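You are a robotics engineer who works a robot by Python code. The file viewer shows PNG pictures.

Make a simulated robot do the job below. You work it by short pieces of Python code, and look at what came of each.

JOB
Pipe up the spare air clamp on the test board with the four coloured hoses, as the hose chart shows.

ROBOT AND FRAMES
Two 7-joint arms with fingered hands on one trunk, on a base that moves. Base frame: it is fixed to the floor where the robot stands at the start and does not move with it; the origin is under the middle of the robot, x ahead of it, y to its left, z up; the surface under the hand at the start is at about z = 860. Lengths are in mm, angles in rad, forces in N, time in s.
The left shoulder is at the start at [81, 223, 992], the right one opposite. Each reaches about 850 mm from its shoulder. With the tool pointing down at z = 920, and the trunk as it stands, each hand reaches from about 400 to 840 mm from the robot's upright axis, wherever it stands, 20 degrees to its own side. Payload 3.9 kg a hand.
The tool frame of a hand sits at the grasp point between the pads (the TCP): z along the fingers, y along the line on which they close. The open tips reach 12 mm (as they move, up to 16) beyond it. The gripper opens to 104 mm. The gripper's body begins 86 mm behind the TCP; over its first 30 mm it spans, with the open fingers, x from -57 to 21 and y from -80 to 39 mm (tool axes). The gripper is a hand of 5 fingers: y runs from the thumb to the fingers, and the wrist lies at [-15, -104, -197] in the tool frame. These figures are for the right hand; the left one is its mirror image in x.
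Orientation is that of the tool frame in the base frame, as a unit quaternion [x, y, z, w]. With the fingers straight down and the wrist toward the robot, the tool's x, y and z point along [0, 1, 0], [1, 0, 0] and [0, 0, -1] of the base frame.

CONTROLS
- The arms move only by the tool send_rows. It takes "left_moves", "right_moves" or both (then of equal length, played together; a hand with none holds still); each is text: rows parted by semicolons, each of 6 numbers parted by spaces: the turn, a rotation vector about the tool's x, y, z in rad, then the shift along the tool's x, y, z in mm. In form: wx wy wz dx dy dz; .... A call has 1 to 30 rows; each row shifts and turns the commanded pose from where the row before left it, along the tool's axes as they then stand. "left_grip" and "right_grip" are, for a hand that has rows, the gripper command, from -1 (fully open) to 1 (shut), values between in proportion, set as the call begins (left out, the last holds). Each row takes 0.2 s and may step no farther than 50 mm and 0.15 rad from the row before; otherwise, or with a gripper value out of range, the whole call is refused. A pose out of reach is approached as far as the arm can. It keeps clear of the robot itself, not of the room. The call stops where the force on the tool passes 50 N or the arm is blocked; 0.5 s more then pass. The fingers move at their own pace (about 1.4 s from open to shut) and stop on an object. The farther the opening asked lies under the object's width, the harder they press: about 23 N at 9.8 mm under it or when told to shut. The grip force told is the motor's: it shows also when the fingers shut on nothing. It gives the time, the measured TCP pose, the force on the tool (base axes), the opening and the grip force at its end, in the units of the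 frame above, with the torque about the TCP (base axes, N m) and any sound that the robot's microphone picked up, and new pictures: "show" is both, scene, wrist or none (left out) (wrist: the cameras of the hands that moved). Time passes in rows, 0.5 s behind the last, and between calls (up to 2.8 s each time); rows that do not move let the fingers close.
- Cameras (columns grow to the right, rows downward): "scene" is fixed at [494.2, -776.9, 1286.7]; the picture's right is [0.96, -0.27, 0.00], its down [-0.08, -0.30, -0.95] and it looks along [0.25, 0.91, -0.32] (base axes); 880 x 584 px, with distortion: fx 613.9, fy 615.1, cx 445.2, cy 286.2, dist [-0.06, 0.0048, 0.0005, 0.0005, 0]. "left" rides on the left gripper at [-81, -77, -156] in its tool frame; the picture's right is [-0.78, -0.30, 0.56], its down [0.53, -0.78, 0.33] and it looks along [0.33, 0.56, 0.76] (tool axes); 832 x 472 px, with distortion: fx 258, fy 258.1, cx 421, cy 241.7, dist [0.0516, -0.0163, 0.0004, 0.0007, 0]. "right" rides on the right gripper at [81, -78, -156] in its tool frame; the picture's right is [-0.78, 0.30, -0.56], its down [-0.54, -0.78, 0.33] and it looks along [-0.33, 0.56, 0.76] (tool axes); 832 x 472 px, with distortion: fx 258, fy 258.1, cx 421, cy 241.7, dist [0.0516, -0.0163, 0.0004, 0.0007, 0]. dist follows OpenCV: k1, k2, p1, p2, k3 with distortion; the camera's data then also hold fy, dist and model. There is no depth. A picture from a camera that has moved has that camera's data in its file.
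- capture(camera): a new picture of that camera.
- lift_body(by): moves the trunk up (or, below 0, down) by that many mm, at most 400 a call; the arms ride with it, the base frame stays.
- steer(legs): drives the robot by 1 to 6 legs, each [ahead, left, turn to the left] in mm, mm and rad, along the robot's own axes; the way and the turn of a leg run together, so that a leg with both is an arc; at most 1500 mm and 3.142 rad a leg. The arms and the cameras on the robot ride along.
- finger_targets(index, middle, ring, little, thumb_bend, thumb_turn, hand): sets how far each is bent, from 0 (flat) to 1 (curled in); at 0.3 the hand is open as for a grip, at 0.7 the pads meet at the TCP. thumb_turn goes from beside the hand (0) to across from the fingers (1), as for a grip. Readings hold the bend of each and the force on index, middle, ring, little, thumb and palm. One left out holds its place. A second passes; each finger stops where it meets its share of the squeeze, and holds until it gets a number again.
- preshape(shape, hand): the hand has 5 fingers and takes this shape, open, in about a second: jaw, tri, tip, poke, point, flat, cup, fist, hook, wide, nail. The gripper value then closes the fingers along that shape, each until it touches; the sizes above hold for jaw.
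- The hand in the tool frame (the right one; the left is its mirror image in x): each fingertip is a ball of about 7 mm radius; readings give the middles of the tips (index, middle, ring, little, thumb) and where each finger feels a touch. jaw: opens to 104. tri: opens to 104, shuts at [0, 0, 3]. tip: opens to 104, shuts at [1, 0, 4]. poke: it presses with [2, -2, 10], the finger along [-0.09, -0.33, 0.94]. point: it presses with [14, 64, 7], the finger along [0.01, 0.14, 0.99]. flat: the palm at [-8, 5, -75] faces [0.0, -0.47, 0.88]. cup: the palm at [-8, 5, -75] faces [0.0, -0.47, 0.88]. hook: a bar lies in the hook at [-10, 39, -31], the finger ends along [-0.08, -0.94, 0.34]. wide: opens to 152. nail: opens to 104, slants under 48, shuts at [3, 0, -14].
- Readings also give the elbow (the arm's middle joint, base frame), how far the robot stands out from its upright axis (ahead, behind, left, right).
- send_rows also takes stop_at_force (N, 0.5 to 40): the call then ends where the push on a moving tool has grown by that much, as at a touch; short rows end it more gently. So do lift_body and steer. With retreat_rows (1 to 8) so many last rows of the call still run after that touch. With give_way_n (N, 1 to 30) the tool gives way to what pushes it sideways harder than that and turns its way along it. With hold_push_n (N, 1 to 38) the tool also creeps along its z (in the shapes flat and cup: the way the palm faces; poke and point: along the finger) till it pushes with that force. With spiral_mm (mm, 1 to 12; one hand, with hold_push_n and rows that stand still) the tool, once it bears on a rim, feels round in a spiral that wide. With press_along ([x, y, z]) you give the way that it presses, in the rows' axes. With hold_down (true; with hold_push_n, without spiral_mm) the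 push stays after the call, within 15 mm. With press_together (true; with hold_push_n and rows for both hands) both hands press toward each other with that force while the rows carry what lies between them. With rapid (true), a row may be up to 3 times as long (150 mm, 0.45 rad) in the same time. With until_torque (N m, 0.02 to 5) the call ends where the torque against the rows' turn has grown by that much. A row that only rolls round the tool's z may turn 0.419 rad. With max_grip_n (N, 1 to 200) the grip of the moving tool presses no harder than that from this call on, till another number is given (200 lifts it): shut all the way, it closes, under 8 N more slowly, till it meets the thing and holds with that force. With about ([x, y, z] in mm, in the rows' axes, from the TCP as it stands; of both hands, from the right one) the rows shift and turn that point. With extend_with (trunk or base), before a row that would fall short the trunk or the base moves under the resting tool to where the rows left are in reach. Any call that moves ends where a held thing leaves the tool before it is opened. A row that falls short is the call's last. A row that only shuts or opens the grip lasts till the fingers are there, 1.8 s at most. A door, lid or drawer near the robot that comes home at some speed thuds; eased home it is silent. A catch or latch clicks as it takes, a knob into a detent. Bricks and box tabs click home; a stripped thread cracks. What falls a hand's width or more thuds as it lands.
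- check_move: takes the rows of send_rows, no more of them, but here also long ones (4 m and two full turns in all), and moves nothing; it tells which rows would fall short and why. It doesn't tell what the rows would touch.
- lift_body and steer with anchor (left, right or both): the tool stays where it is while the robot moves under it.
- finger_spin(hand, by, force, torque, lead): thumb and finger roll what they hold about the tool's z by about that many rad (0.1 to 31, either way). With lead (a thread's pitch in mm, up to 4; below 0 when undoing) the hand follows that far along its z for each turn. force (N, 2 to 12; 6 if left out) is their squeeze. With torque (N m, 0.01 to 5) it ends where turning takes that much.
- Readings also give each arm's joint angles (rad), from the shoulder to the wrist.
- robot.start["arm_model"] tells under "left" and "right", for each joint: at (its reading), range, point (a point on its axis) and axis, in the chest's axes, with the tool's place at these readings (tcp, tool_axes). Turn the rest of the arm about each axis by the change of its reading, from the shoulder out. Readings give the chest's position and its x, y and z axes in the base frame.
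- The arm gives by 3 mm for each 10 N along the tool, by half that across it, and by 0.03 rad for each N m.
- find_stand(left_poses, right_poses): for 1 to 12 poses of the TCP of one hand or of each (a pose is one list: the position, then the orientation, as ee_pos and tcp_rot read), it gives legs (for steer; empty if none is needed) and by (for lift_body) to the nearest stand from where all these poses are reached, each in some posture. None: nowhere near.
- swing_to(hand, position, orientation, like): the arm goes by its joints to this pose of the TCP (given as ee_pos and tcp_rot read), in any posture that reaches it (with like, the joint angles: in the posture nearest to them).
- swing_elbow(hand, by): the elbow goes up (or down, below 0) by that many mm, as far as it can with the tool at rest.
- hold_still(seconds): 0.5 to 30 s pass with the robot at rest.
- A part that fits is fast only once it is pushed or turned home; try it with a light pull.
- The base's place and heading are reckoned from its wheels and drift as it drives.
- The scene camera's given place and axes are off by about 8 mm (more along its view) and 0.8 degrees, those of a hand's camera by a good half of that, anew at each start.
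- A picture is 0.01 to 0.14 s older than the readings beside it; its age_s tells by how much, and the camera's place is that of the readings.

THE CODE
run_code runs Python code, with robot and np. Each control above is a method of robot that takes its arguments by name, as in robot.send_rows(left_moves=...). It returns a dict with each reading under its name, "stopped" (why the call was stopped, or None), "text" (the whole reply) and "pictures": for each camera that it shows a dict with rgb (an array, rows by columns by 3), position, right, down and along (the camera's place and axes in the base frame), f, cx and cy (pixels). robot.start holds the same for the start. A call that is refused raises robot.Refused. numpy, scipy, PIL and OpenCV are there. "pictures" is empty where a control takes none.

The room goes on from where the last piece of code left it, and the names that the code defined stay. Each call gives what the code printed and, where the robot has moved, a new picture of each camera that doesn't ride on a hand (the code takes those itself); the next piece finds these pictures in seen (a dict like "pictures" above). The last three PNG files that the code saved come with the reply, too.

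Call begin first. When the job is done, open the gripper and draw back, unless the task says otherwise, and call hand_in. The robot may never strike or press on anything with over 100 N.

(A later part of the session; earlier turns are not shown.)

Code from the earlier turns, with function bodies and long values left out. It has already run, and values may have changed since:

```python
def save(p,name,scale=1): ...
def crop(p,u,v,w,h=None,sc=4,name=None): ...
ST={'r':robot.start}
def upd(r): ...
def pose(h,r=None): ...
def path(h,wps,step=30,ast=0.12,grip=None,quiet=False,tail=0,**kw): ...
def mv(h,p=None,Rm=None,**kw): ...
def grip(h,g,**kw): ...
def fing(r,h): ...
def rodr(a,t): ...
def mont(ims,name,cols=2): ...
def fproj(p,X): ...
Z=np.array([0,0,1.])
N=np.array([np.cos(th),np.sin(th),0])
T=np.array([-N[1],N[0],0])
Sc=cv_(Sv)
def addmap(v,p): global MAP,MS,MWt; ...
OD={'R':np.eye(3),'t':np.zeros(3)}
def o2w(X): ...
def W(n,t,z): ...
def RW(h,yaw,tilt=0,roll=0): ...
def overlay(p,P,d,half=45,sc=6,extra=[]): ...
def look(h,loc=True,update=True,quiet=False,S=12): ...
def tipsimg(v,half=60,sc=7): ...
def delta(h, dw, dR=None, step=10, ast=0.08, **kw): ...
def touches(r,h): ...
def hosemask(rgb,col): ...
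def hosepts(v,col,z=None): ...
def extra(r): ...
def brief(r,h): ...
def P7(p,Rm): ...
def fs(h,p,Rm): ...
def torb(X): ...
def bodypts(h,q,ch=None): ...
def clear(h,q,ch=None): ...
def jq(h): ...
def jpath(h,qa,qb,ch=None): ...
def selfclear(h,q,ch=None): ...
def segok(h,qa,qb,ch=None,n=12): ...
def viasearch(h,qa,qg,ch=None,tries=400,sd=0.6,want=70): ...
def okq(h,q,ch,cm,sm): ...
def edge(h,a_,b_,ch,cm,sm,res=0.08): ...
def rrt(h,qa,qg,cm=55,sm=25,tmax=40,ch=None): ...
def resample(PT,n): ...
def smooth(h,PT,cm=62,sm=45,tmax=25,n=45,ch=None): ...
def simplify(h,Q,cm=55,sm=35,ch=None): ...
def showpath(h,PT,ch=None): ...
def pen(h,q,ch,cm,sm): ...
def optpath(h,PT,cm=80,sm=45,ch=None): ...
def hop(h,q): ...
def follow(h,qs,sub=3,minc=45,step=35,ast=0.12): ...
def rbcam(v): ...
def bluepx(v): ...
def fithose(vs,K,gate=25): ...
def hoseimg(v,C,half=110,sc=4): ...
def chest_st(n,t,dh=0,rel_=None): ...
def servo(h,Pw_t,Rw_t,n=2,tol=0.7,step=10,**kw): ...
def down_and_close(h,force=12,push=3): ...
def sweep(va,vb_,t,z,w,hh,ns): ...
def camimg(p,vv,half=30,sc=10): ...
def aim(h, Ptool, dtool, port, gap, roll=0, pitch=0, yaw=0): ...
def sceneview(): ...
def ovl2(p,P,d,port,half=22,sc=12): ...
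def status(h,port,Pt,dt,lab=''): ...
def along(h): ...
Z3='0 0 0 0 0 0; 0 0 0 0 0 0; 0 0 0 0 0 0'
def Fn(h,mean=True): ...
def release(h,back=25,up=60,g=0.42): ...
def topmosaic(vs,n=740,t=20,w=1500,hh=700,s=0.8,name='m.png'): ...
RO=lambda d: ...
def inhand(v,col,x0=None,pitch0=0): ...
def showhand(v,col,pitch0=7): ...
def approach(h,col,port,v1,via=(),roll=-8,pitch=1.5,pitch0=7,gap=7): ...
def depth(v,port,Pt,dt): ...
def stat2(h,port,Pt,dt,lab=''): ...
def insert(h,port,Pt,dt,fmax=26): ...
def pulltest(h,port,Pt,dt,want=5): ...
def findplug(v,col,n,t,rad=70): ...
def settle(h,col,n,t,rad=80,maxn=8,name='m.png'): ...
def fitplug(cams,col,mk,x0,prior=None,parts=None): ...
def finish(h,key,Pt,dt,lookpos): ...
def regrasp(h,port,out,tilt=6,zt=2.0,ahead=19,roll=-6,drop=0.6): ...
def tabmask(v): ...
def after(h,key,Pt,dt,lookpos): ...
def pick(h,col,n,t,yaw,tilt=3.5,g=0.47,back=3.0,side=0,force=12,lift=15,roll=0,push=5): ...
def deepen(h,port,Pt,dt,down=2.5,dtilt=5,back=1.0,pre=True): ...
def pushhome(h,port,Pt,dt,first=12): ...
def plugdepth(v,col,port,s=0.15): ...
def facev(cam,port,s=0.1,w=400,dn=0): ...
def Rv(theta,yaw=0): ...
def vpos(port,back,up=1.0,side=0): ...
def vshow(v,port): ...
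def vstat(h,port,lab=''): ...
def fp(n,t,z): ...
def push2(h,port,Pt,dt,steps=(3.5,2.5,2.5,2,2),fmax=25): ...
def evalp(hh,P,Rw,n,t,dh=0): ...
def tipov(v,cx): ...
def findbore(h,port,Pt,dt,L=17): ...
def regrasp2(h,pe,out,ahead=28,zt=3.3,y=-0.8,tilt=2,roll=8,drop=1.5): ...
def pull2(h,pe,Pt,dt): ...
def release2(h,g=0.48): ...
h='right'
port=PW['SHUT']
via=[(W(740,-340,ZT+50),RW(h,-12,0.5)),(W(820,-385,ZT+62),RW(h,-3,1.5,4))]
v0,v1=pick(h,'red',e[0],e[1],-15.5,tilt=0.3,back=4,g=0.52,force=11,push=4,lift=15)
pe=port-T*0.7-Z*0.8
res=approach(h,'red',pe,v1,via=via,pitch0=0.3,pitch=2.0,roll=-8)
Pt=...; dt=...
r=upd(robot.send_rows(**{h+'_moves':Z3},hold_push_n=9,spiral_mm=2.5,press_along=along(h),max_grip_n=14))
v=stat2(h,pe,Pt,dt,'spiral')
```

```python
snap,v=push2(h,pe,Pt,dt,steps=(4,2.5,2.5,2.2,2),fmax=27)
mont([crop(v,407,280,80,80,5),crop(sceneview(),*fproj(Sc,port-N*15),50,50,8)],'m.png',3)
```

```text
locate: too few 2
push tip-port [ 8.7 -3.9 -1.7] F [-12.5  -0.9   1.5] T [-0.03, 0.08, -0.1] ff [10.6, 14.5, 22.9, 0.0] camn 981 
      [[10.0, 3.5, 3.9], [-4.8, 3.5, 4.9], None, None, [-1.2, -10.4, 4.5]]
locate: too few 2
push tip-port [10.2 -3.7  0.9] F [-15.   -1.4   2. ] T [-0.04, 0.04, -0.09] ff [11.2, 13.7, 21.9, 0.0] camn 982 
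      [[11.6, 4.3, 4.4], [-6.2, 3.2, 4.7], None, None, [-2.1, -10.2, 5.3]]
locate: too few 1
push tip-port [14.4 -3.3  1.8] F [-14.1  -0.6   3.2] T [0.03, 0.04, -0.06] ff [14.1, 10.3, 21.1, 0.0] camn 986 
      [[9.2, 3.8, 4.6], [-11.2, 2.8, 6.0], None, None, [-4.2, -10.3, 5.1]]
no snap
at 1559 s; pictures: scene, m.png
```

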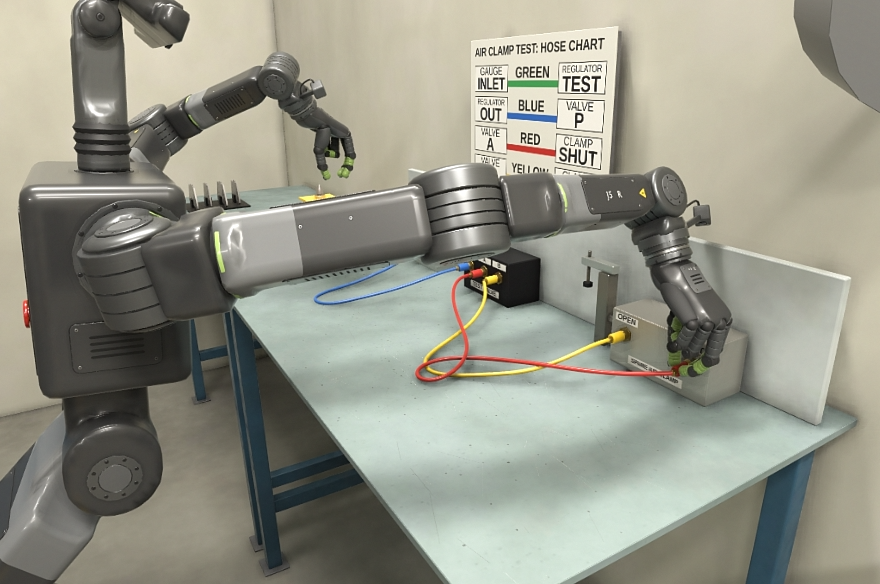

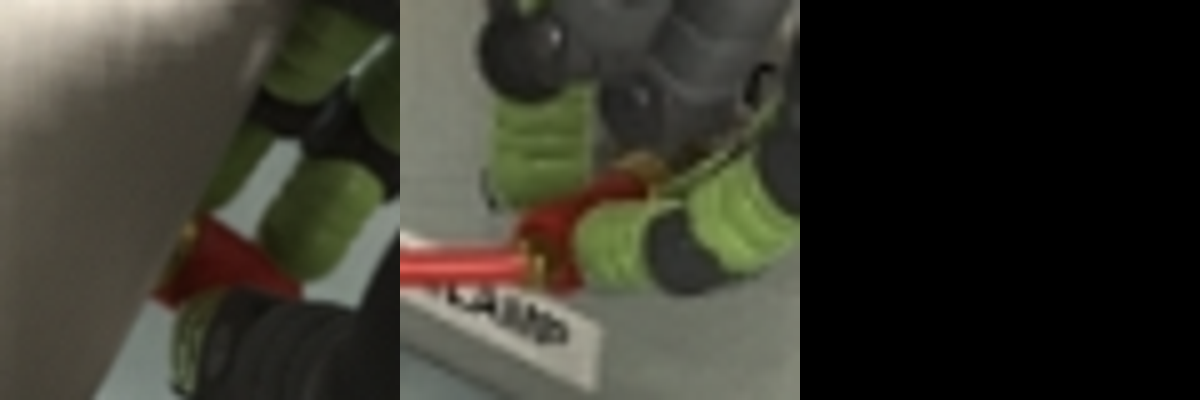

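```python
r=delta(h,-N*3-Z*1.5,step=1.5,tail=1,quiet=True); v=stat2(h,pe,Pt,dt,'ease')
r=grip(h,0.47); brief(r,h)
p,Rm=pose(h); r=path(h,[(p+OD['R'].T@(-N*4+Z*22),None),(p+OD['R'].T@(-N*55+Z*45),None)],step=6,stop_at_force=8)
v=look(h); s_=sceneview(); save(v,'l.png')
mont([plugdepth(v,'red',port),overlay(v['w'],port-N*5.5,N,36,6),overlay(s_,port-N*5.5,N,30,7)],'m.png',3)
```

```text
locate: too few 1
ease tip-port [13.3 -2.6  1.9] F [-6.4 -3.   6. ] T [-0.02, -0.01, 0.08] ff [11.4, 12.9, 20.9, 0.1] camn 984 
right t 1563.0 w-pos [ 908.  -405.4  921.1] F(ntz) [-0.4 -0.5  0.4] w 27.5 gf 0.1 
right t 1566.6 w-pos [ 854.6 -403.   961.3] F(ntz) [ 0.1 -0.  -0.2] w 27.4 gf 0.1 
locate n 10 shift [0.6  0.51] yaw deg 0.01 noise [ 0.    0.   -0.37  0.03 -0.15  0.  ] res px 0.08
at 1567 s; pictures: scene, l.png, m.png
```

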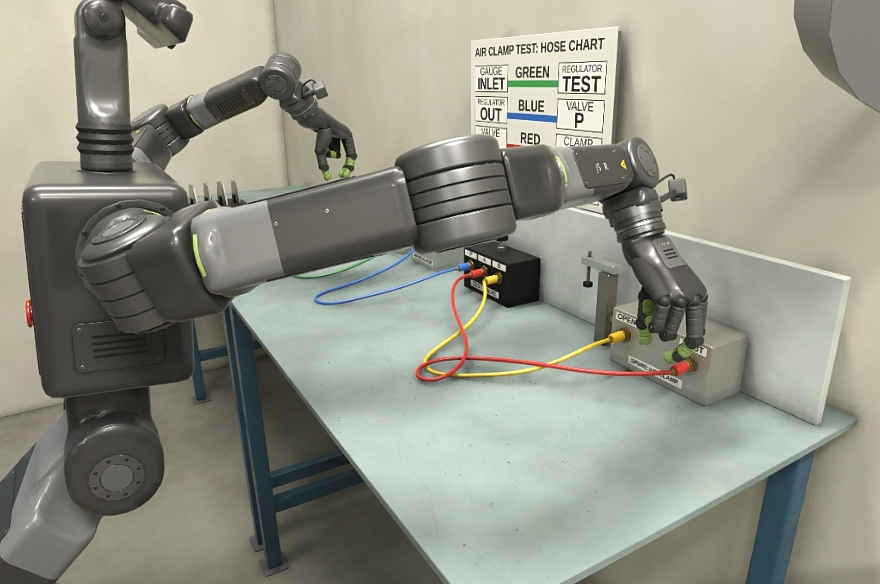

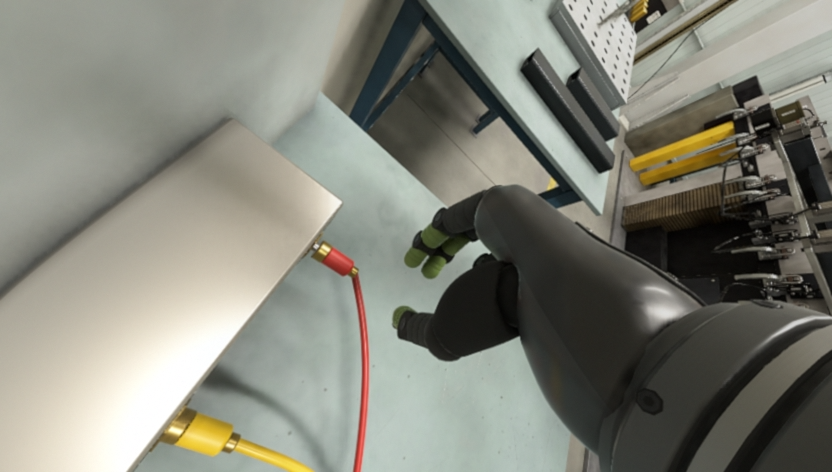

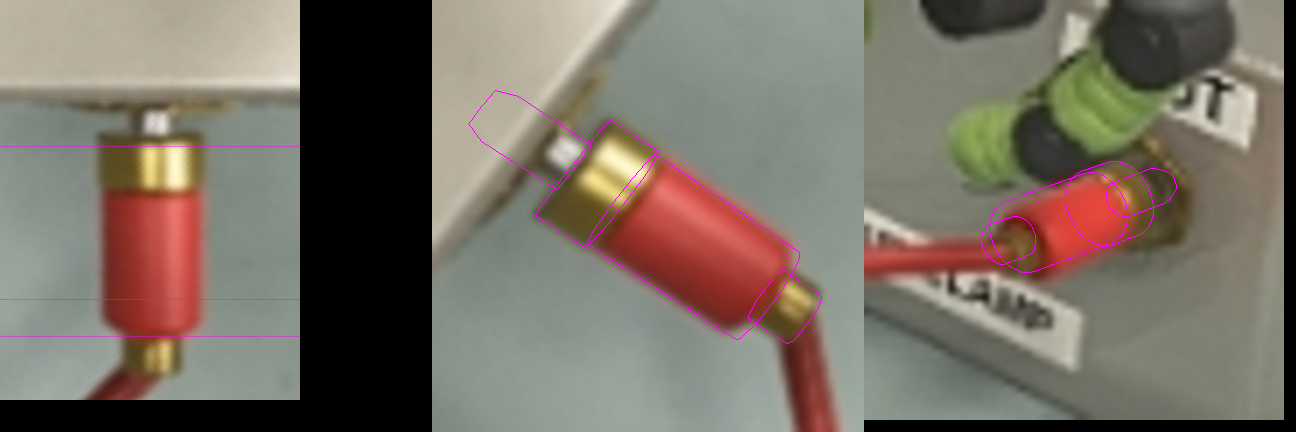

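```python
addmap(v,v['w'])
pe=port-T*0.8-Z*2.0
Pt,dt,v0=regrasp2(h,pe,5.3); s0=sceneview()
r=grip(h,1.0,max_grip_n=12); v=stat2(h,pe,Pt,dt,'regrasped'); fing(ST['r'],h); touches(ST['r'],h); s_=sceneview(); uv=fproj(Sc,port-N*25)
mont([crop(v0,407,280,80,80,5),crop(v,407,280,80,80,5),crop(s0,*uv,50,50,8),crop(s_,*uv,50,50,8)],'m.png',4)
```

```text
right t 1568.2 w-pos [ 887.9 -400.3  948.3] F(ntz) [-0.1 -0.6  0.5] w 27.4 gf 0.0 
[]
servo err ntz [ 0.   0.2 -0.1]
servo err ntz [-0.7  0.6 -0. ]
[ 0.54  0.3  -0.49]
regrasped tip-port [ 7.6 -1.  -1.3] F [-0.8 -0.6  0.2] T [-0.04, -0.01, -0.04] ff [7.8, 4.4, 11.9, 0.0] camn 966 
  tips [[10.4, 9.9, 5.9], [-9.6, 7.8, 4.3], [-25.5, -5.3, -64.8], [-36.9, -5.7, -70.1], [0.5, -13.7, 2.8]] bend [0.66, 0.7, 1.0, 1.0, 0.66, 1.0] ff [7.8, 4.4, 0.1, 0.1, 11.9, 0.0] w 5.8
   right_touch [[10.6, 5.7, 3.7], [-6.8, 2.7, 2.6], None, None, [0.4, -8.6, 3.0]]
at 1576 s; pictures: scene, m.png
```

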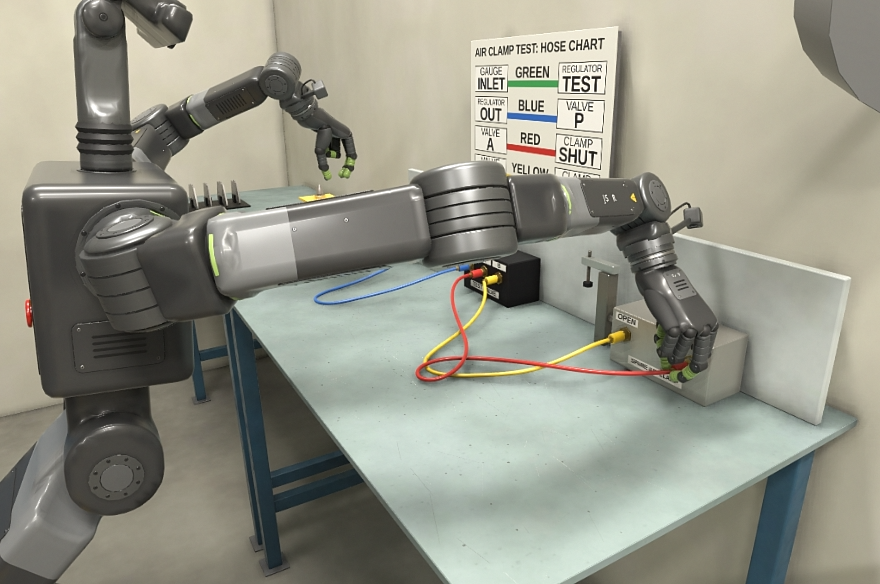

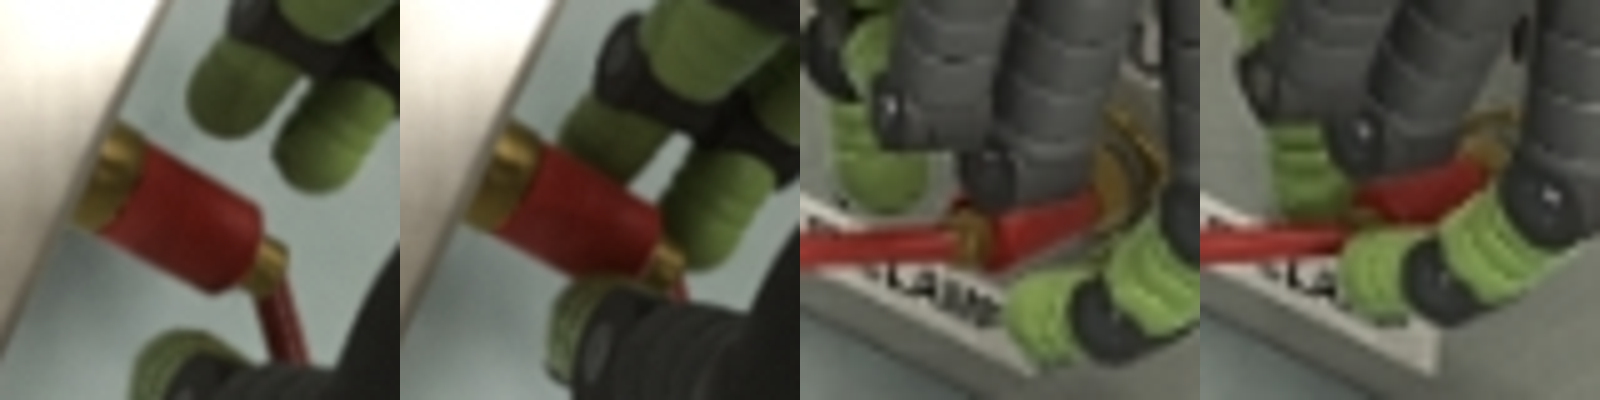

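```python
r=delta(h,Z*1.3,quiet=True)
snap,v=push2(h,pe,Pt,dt,steps=(5,3,2.5,2.5,2,2,2,2),fmax=30)
mont([crop(v,407,280,80,80,5),crop(sceneview(),*uv,50,50,8)],'m.png',3)
```

```text
push tip-port [ 6.7 -2.6 -2. ] F [-11.7  -0.7  -1. ] T [-0.03, 0.04, -0.1] ff [15.3, 1.6, 21.5, 0.0] camn 967 
      [[11.2, 6.6, 3.7], [-6.8, 1.8, 2.2], None, None, [-0.2, -7.4, 3.3]]
no snap
at 1578 s; pictures: scene, m.png
```

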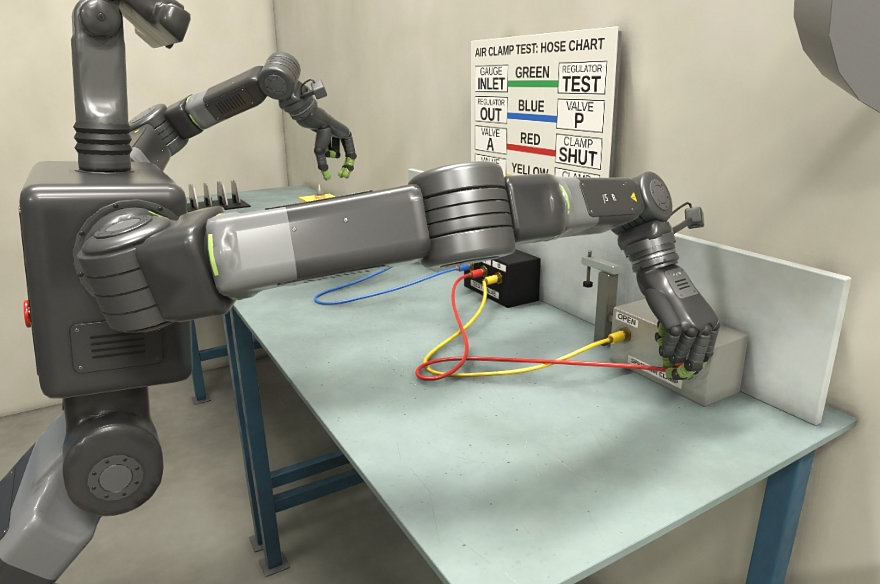

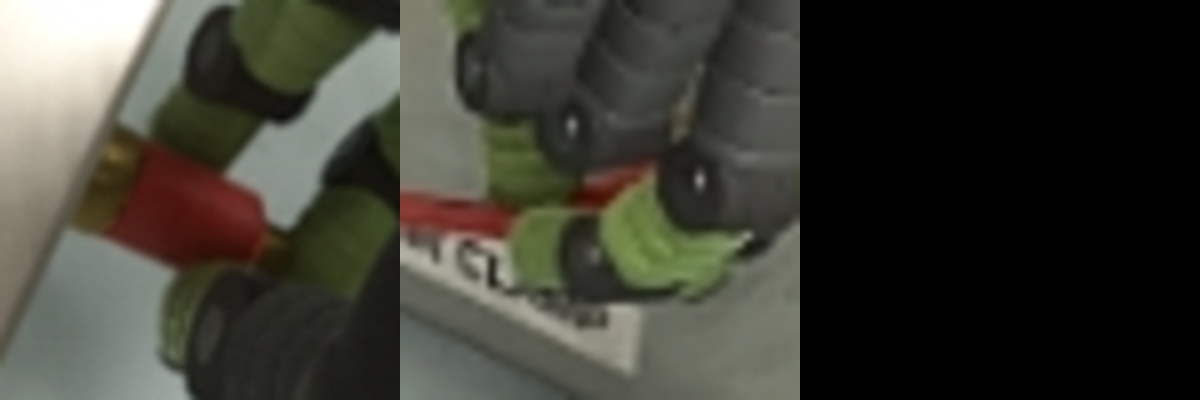

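```python
fing(ST['r'],h); snap=False; fl=Fn(h)[0]
for i in range(6):
    f=Fn(h); lat=np.clip(f[1:]*0.25,-0.6,0.6)
    r=delta(h,N*2.3+T*lat[0]+Z*lat[1],step=1.2,stop_at_force=14,quiet=True); snap|='snap' in r['text']; v=stat2(h,pe,Pt,dt,'push'); snap|='snap' in ST['r']['text']
    print('    ',ST['r'].get(h+'_touch'),v['tips'][[0,1,4]].tolist()); f=Fn(h)
    if snap or f[0]<-29 or abs(f[1:]).max()>5.5 or f[0]>fl+1.0: break
    fl=f[0]
print(snap); mont([crop(v,407,280,80,80,5),crop(sceneview(),*uv,50,50,8)],'m.png',3)
```

```text
tips [[11.3, 10.8, 5.6], [-12.8, 1.7, 0.8], [-24.7, -4.3, -65.7], [-37.1, -6.0, -71.1], [-0.7, -11.1, 1.7]] bend [0.65, 0.72, 1.0, 1.0, 0.66, 1.0] ff [15.3, 1.6, 0.1, 0.0, 21.5, 0.0] w 4.2
push tip-port [ 8.2 -2.6 -1.5] F [-14.6  -0.    0.5] T [-0.02, 0.05, -0.13] ff [15.1, 2.7, 22.3, 0.0] camn 968 
     [[11.3, 7.4, 3.9], [-8.0, 2.0, 1.5], None, None, [-0.2, -7.0, 3.3]] [[11.3, 10.8, 5.6], [-13.0, 2.2, 1.3], [-0.7, -11.1, 1.7]]
push tip-port [ 8.8 -2.7 -1.6] F [-19.    0.1   0.8] T [-0.04, 0.05, -0.09] ff [15.3, 5.4, 22.2, 0.1] camn 969 
     [[11.6, 7.0, 4.3], [-8.3, 1.7, 2.5], None, None, [-1.5, -6.2, 3.4]] [[11.3, 10.8, 5.6], [-13.0, 2.2, 1.3], [-1.6, -10.9, 2.3]]
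push tip-port [ 8.3 -3.1 -2.6] F [-23.    0.5  -0.9] T [0.0, 0.1, -0.14] ff [14.7, 7.7, 22.4, 0.0] camn 970 
     [[11.4, 7.2, 4.5], [-8.9, 2.8, 1.5], None, None, [-1.2, -6.7, 3.1]] [[11.3, 10.8, 5.6], [-13.0, 2.2, 1.3], [-1.6, -10.9, 2.3]]
push tip-port [ 8.7 -3.1 -2.7] F [-27.1   1.   -0.4] T [-0.04, 0.13, -0.13] ff [14.4, 10.7, 22.1, 0.1] camn 970 
     [[11.0, 6.7, 4.3], [-9.1, 2.9, 2.1], None, None, [-1.3, -5.9, 2.3]] [[11.3, 10.8, 5.6], [-13.7, 3.5, 1.8], [-1.6, -10.9, 2.3]]
push tip-port [ 9.2 -3.4 -3. ] F [-33.5   1.3   0.8] T [-0.05, 0.16, -0.16] ff [14.5, 15.4, 21.7, 0.0] camn 972 
     [[10.7, 6.5, 3.3], [-10.3, 4.3, 1.8], None, None, [-2.2, -6.6, 3.2]] [[11.3, 10.8, 5.6], [-14.0, 4.7, 1.6], [-3.0, -11.0, 2.1]]
False
at 1584 s; pictures: scene, m.png
```

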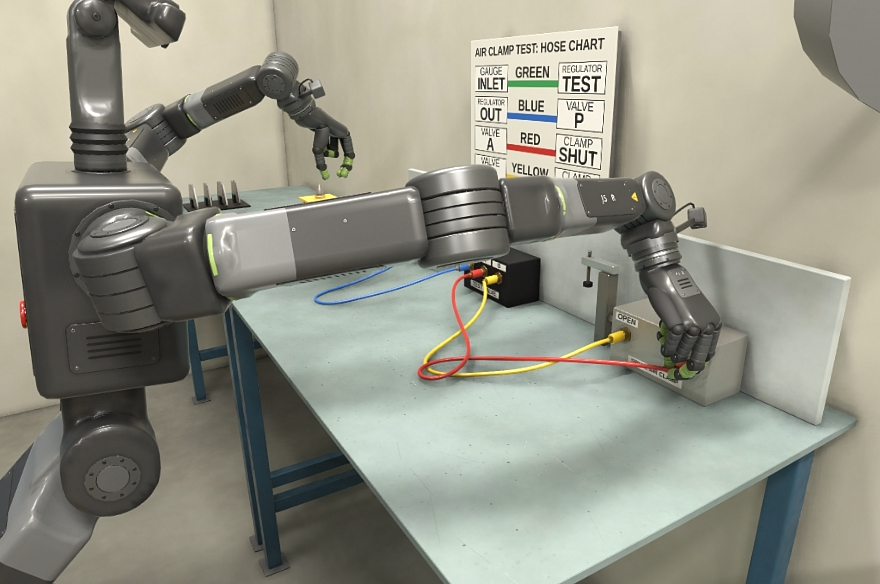

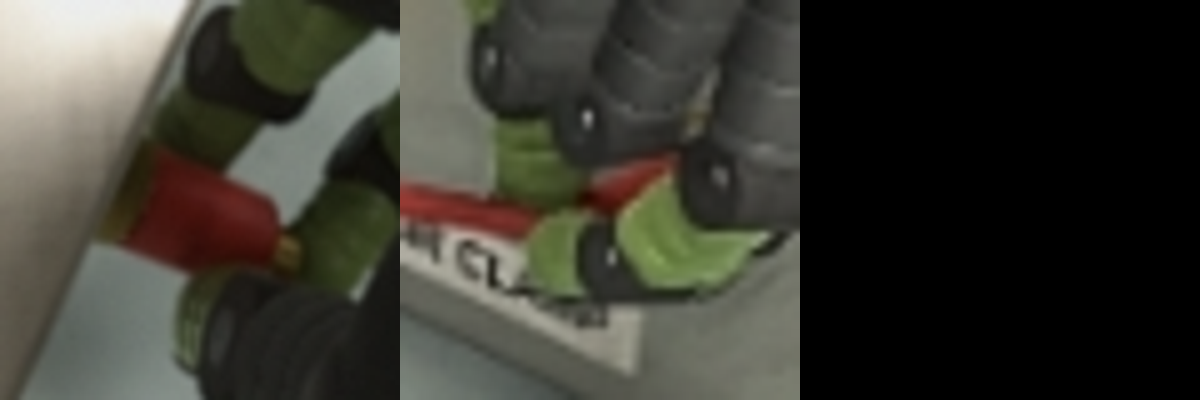

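```python
r=delta(h,-N*13,step=2,tail=1,quiet=True); v=stat2(h,pe,Pt,dt,'ease')
r=grip(h,0.47); brief(r,h); fing(r,h); v1=look(h,quiet=True)
p,Rm=pose(h); r=path(h,[(p+OD['R'].T@(-N*2+Z*22),None),(p+OD['R'].T@(-N*40+Z*45),None)],step=6,stop_at_force=8)
v=look(h); s_=sceneview()
mont([crop(v1,407,280,80,80,5),plugdepth(v,'red',port),overlay(v['w'],port-N*5.5,N,36,6),overlay(s_,port-N*5.5,N,30,7)],'m.png',4)
```

```text
ease tip-port [ 9.  -2.  -1.4] F [-6.6 -1.8  0.3] T [0.02, 0.05, -0.15] ff [14.8, 2.2, 19.1, 0.0] camn 968 
right t 1587.9 w-pos [ 894.7 -401.5  916.7] F(ntz) [-0.8  0.5 -0.5] w 27.4 gf 0.0 
  tips [[8.0, 21.0, 4.6], [-9.5, 20.7, 3.6], [-24.9, -6.5, -56.0], [-35.7, -8.0, -62.9], [0.0, -21.8, 3.4]] bend [0.59, 0.59, 0.95, 0.96, 0.6, 1.0] ff [0.0, 0.1, 0.1, 0.0, 0.1, 0.1] w 27.4
right t 1591.4 w-pos [ 856.9 -401.2  962.2] F(ntz) [-0.2  0.1  1. ] w 27.4 gf 0.1 
locate n 35 shift [1.54 0.47] yaw deg 0.05 noise [ 0.01  0.    0.29 -0.18  0.27  0.  ] res px 0.08
at 1592 s; pictures: scene, m.png
```

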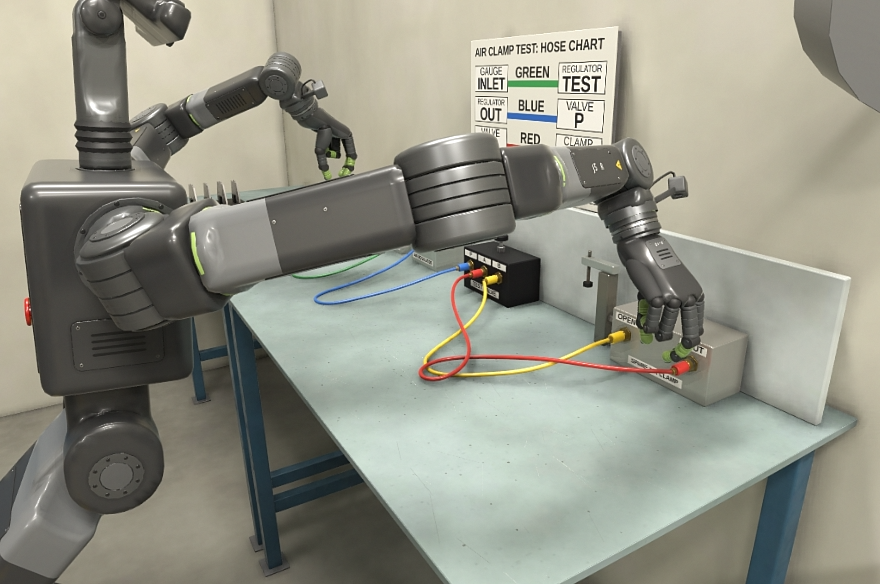

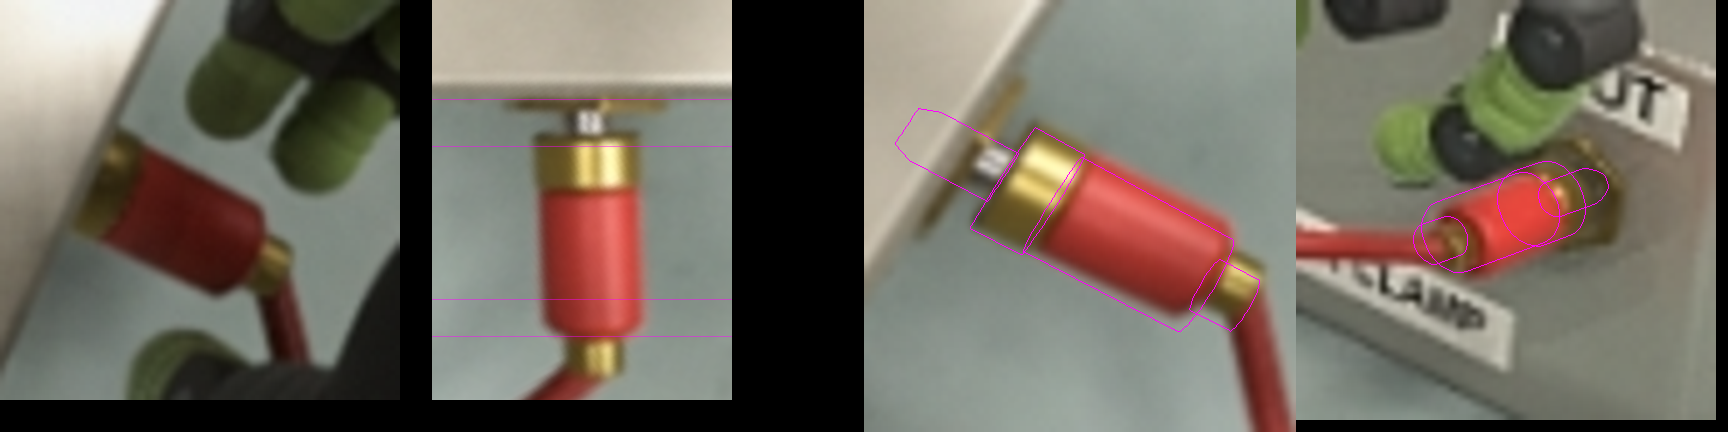

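```python
pe=port-T*1.0-Z*1.5
Pt,dt,v0=regrasp2(h,pe,5.2,ahead=25.3,drop=1.3); s0=sceneview()
r=grip(h,1.0,max_grip_n=12); v=stat2(h,pe,Pt,dt,'regrasped'); fing(ST['r'],h); touches(ST['r'],h); s_=sceneview()
mont([crop(v0,407,280,80,80,5),crop(v,407,280,80,80,5),crop(s0,*uv,50,50,8),crop(s_,*uv,50,50,8)],'m.png',4)
```

```text
right t 1593.2 w-pos [ 889.  -401.4  950.6] F(ntz) [-0.8 -0.1  1.1] w 27.3 gf 0.2 
[]
servo err ntz [-0.  -1.3 -0.7]
servo err ntz [-0.1  0.2 -0.4]
[-0.08  0.25  0.12]
regrasped tip-port [ 8.   0.2 -0.6] F [-0.5  0.4  0.1] T [-0.02, 0.0, -0.02] ff [6.6, 4.5, 11.8, 0.0] camn 968 
  tips [[8.0, 12.2, 5.4], [-9.0, 9.7, 3.8], [-24.3, -5.7, -63.8], [-36.9, -6.5, -68.8], [0.2, -12.4, 2.7]] bend [0.65, 0.68, 1.0, 1.0, 0.67, 1.0] ff [6.6, 4.5, 0.0, 0.1, 11.8, 0.0] w 7.5
   right_touch [[7.7, 6.7, 3.9], [-8.3, 6.0, 2.9], None, None, [-0.2, -5.5, 3.3]]
at 1599 s; pictures: scene, m.png
```

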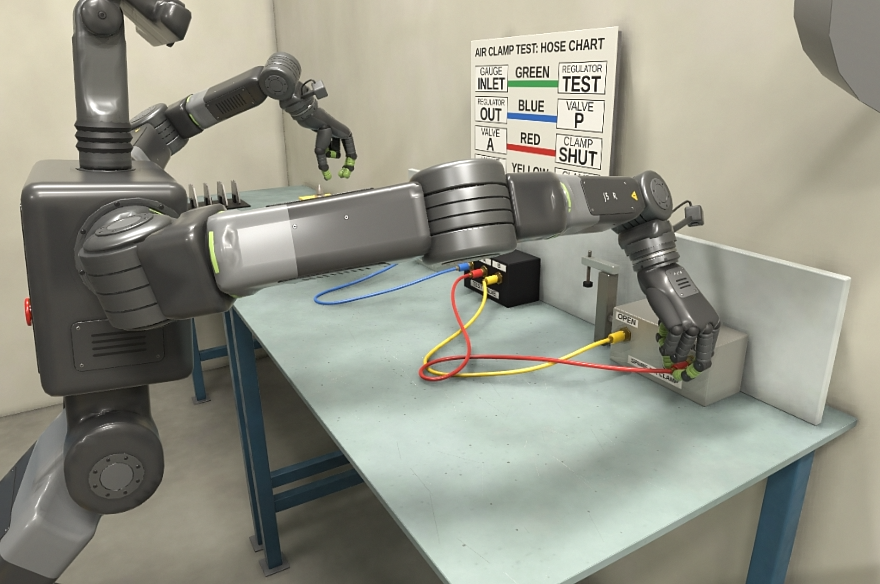

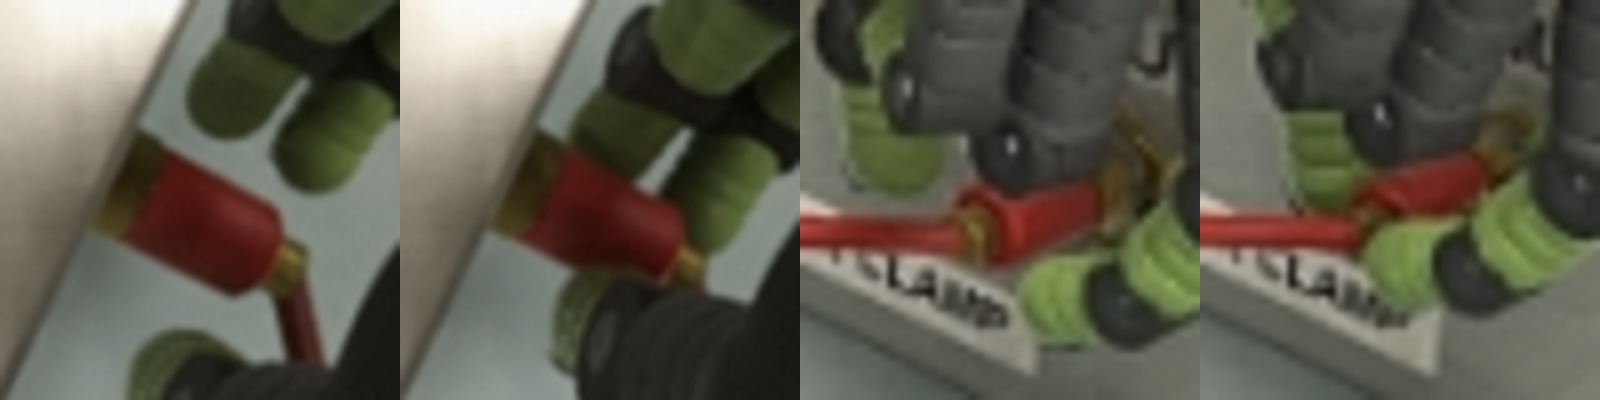

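```python
snap,v=push2(h,pe,Pt,dt,steps=(5,3,2.5,2.5,2,2,2,2),fmax=28); fing(ST['r'],h)
mont([crop(v,407,280,80,80,5),crop(sceneview(),*uv,50,50,8)],'m.png',3)
```

```text
push tip-port [ 8.2 -2.1 -1.6] F [-11.1  -0.3   1.1] T [0.02, 0.03, -0.05] ff [11.6, 17.2, 24.1, 0.0] camn 970 
      [[8.3, 7.0, 4.4], [-4.9, 5.5, 3.3], None, None, [0.3, -7.3, 3.0]]
push tip-port [ 9.6 -3.  -1.2] F [-17.   -0.3   0.4] T [-0.03, 0.07, -0.11] ff [11.3, 20.0, 24.3, 0.0] camn 973 
      [[8.2, 6.4, 4.5], [-5.3, 6.6, 4.2], None, None, [-0.5, -8.6, 2.4]]
push tip-port [10.9 -3.2 -0.6] F [-21.5   0.    0.1] T [-0.01, 0.04, -0.12] ff [11.1, 21.8, 24.6, 0.1] camn 974 
      [[7.9, 5.4, 3.6], [-5.2, 7.4, 3.6], None, None, [-0.6, -7.1, 2.9]]
push tip-port [ 9.9 -4.  -2.6] F [-24.9  -0.6   0.3] T [0.02, 0.1, -0.21] ff [10.9, 24.8, 24.8, 0.0] camn 974 
      [[7.9, 6.1, 3.7], [-4.9, 7.5, 4.3], None, None, [-2.0, -7.6, 2.7]]
push tip-port [11.  -4.3 -1.9] F [-29.7  -0.5   1.3] T [-0.04, 0.09, -0.16] ff [10.8, 26.2, 25.2, 0.1] camn 975 
      [[8.6, 5.6, 3.9], [-5.1, 6.0, 3.6], None, None, [-2.5, -8.5, 2.8]]
no snap
  tips [[7.5, 10.4, 3.9], [-6.6, 9.8, 4.2], [-24.6, -5.8, -64.7], [-37.0, -6.4, -69.9], [-2.7, -12.6, 3.0]] bend [0.68, 0.68, 1.0, 1.0, 0.67, 1.0] ff [10.8, 26.2, 0.0, 0.1, 25.2, 0.1] w 4.2
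at 1606 s; pictures: scene, m.png
```

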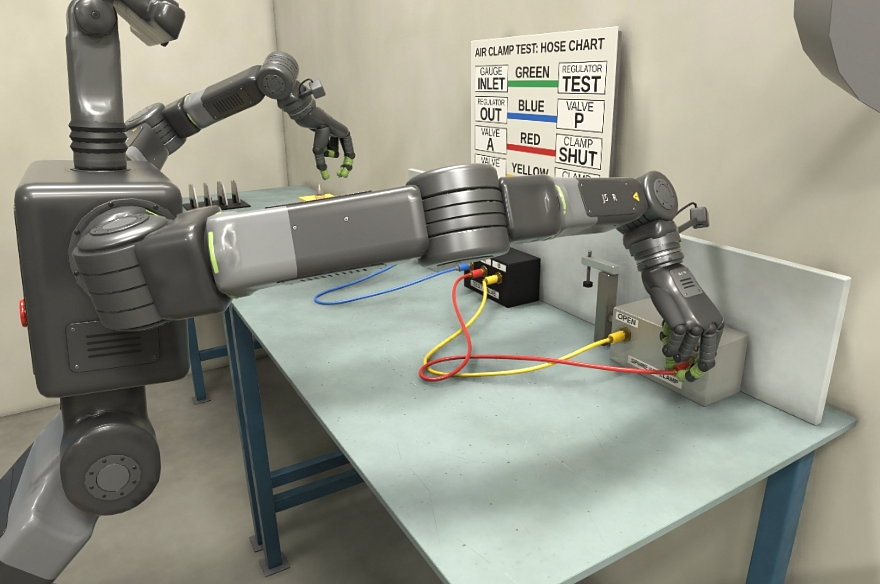

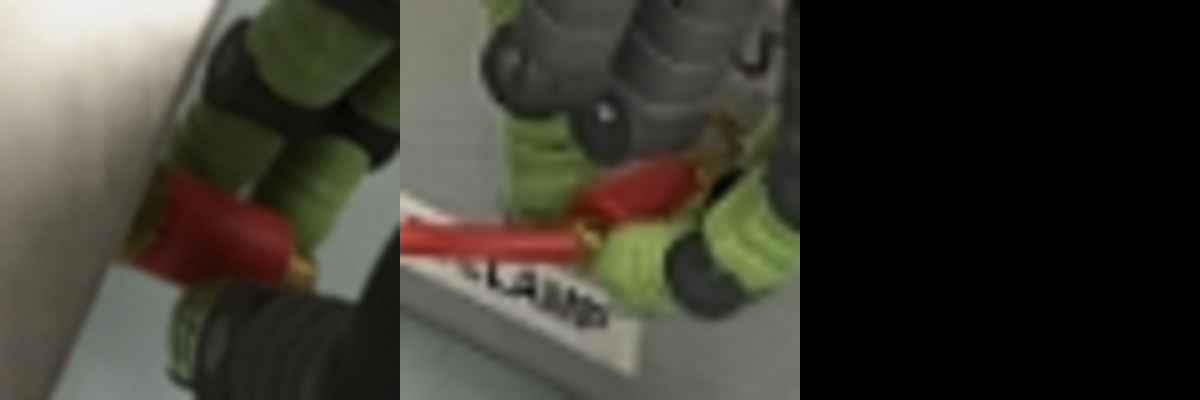

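```python
def pivot(h,P,dR,extra_=np.zeros(3),**kw):
    p=o2w(pose(h)[0]); return delta(h,dR@(p-P)+P-p+extra_,dR,**kw)
snap=False
r=delta(h,-N*2,step=1,quiet=True)
for i in range(4):
    f=Fn(h); lat=np.clip(f[1:]*0.25,-0.6,0.6)
    r=pivot(h,port+N*3,rodr(Z,np.radians(-2.5)),T*lat[0]+Z*lat[1],step=1.0,ast=0.02,quiet=True,tail=1); snap|='snap' in r['text']; print(extra(r)); v=stat2(h,pe,Pt,dt,'turn'); snap|='snap' in ST['r']['text']
    print('    ',ST['r'].get(h+'_touch'))
    if snap or abs(ST['r'][h+'_wrist_torque'][2])<0.04 or Fn(h)[0]<-32: break
print(snap); mont([crop(v,407,280,80,80,5),crop(sceneview(),*uv,50,50,8)],'m.png',3)
```

```text
[]
turn tip-port [10.2 -5.8 -2.1] F [-22.3  -1.9  -0.4] T [-0.01, 0.09, -0.1] ff [10.7, 22.6, 23.0, 0.0] camn 977 
     [[6.8, 5.7, 3.7], [-5.6, 7.7, 4.3], None, None, [-2.3, -8.5, 3.4]]
[]
turn tip-port [11.4 -6.  -1.6] F [-23.3  -2.9   0.1] T [0.01, 0.08, -0.12] ff [10.6, 22.9, 22.2, 0.1] camn 979 
     [[6.2, 6.2, 4.5], [-4.8, 7.7, 3.5], None, None, [-3.4, -6.6, 2.8]]
[]
locate: too few 5
turn tip-port [11.6 -6.1 -1.5] F [-21.2  -3.    0.4] T [-0.04, 0.14, -0.1] ff [10.7, 22.3, 22.3, 0.0] camn 981 
     [[7.0, 5.9, 4.1], [-5.3, 9.0, 3.6], None, None, [-3.7, -7.5, 3.2]]
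['heard: snap']
turn tip-port [15.1 -7.2 -0.9] F [-14.4  -2.9  -0.3] T [0.0, 0.06, -0.06] ff [11.8, 19.7, 21.9, 0.0] camn 986 
     [[8.0, 6.3, 4.1], [-4.5, 8.0, 3.6], None, None, [-1.7, -7.2, 2.3]]
True
at 1612 s; pictures: scene, m.png
```

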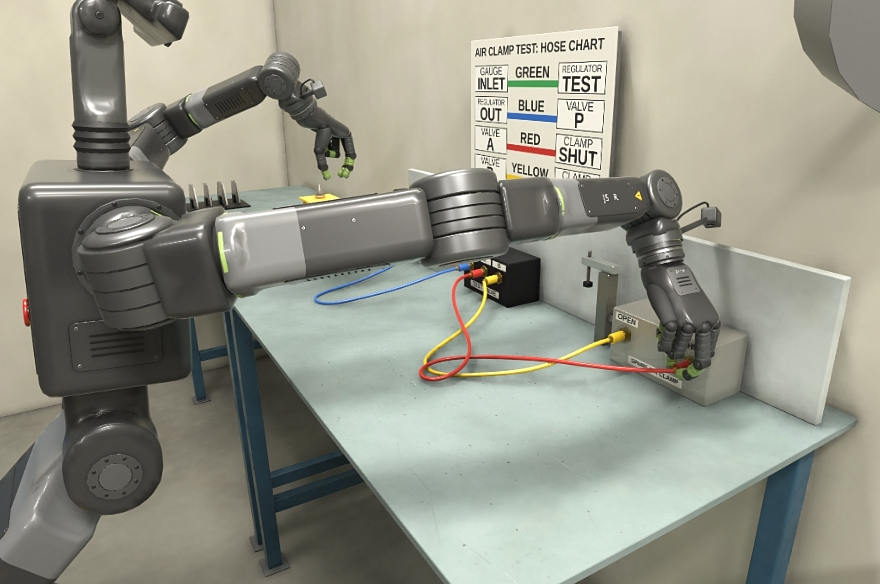

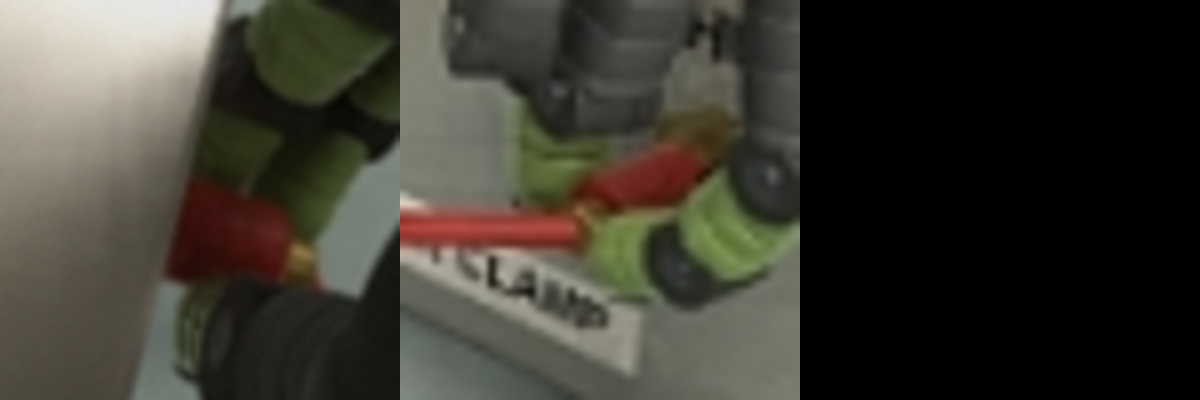

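```python
r=pivot(h,port+N*3,rodr(Z,np.radians(6)),-N*3,step=1.0,ast=0.03,quiet=True,tail=1); v=stat2(h,pe,Pt,dt,'ease')
pull2(h,pe,Pt,dt); release2(h)
r=mv(h,W(840,-390,985),RW(h,25,8),step=20,tail=1); v=look(h); s_=sceneview()
a=[plugdepth(v,'red',port),overlay(v['w'],port,N,36,6),overlay(s_,port,N,30,7)]; mont(a,'m.png',3)
r=mv(h,W(740,-200,1060),RW(h,70,0),step=25,tail=1); print(extra(r),jq(h)); v2=look(h); save(v2,'l.png')
topmosaic([v,v2],n=770,t=-150,w=1200,hh=750,s=0.55,name='t.png')
```

```text
ease tip-port [14.2 -3.3 -1.1] F [-9.7 -0.2  1.7] T [-0.03, 0.03, -0.11] ff [12.7, 17.0, 24.5, 0.0] camn 979 
pull tip-port [12.3 -2.4 -1.4] F [ 1.9 -1.1  0.1] T [0.02, 0.01, -0.08] ff [12.7, 12.7, 22.4, 0.0] camn 977 
pull tip-port [12.5 -2.7 -0.7] F [ 4.4 -0.8  0.7] T [0.04, -0.03, -0.03] ff [12.5, 11.8, 22.5, 0.1] camn 976 
pull tip-port [13.3 -2.6  0.2] F [ 6.6 -0.7  0.5] T [0.02, -0.03, -0.05] ff [12.8, 10.9, 22.1, 0.1] camn 977 
right t 1620.0 w-pos [ 900.5 -400.5  918.1] F(ntz) [-0.2 -0.  -0.6] w 28.8 gf 0.2 
right t 1623.5 w-pos [ 854.5 -398.4  978.1] F(ntz) [-0.3 -0.5  0.8] w 28.6 gf 0.0 
right t 1625.3 w-pos [ 841.2 -391.9  985.3] F(ntz) [ 0.4 -0.8  0. ] w 28.6 gf 0.1 
locate n 23 shift [0.8  0.56] yaw deg -0.01 noise [ 0.    0.    0.19 -0.01  0.05 -0.  ] res px 0.07
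right t 1628.2 w-pos [ 738.7 -199.3 1060.9] F(ntz) [ 0.   0.  -0.4] w 28.6 gf 0.0 
[] [ 2.35  0.83 -1.89  2.    1.42 -1.5   1.48]
locate n 70 shift [ 1.01 -0.86] yaw deg -0.12 noise [ 0.   -0.   -0.85 -0.28  0.2  -0.  ] res px 0.06
at 1628 s; pictures: scene, m.png, l.png, t.png
```

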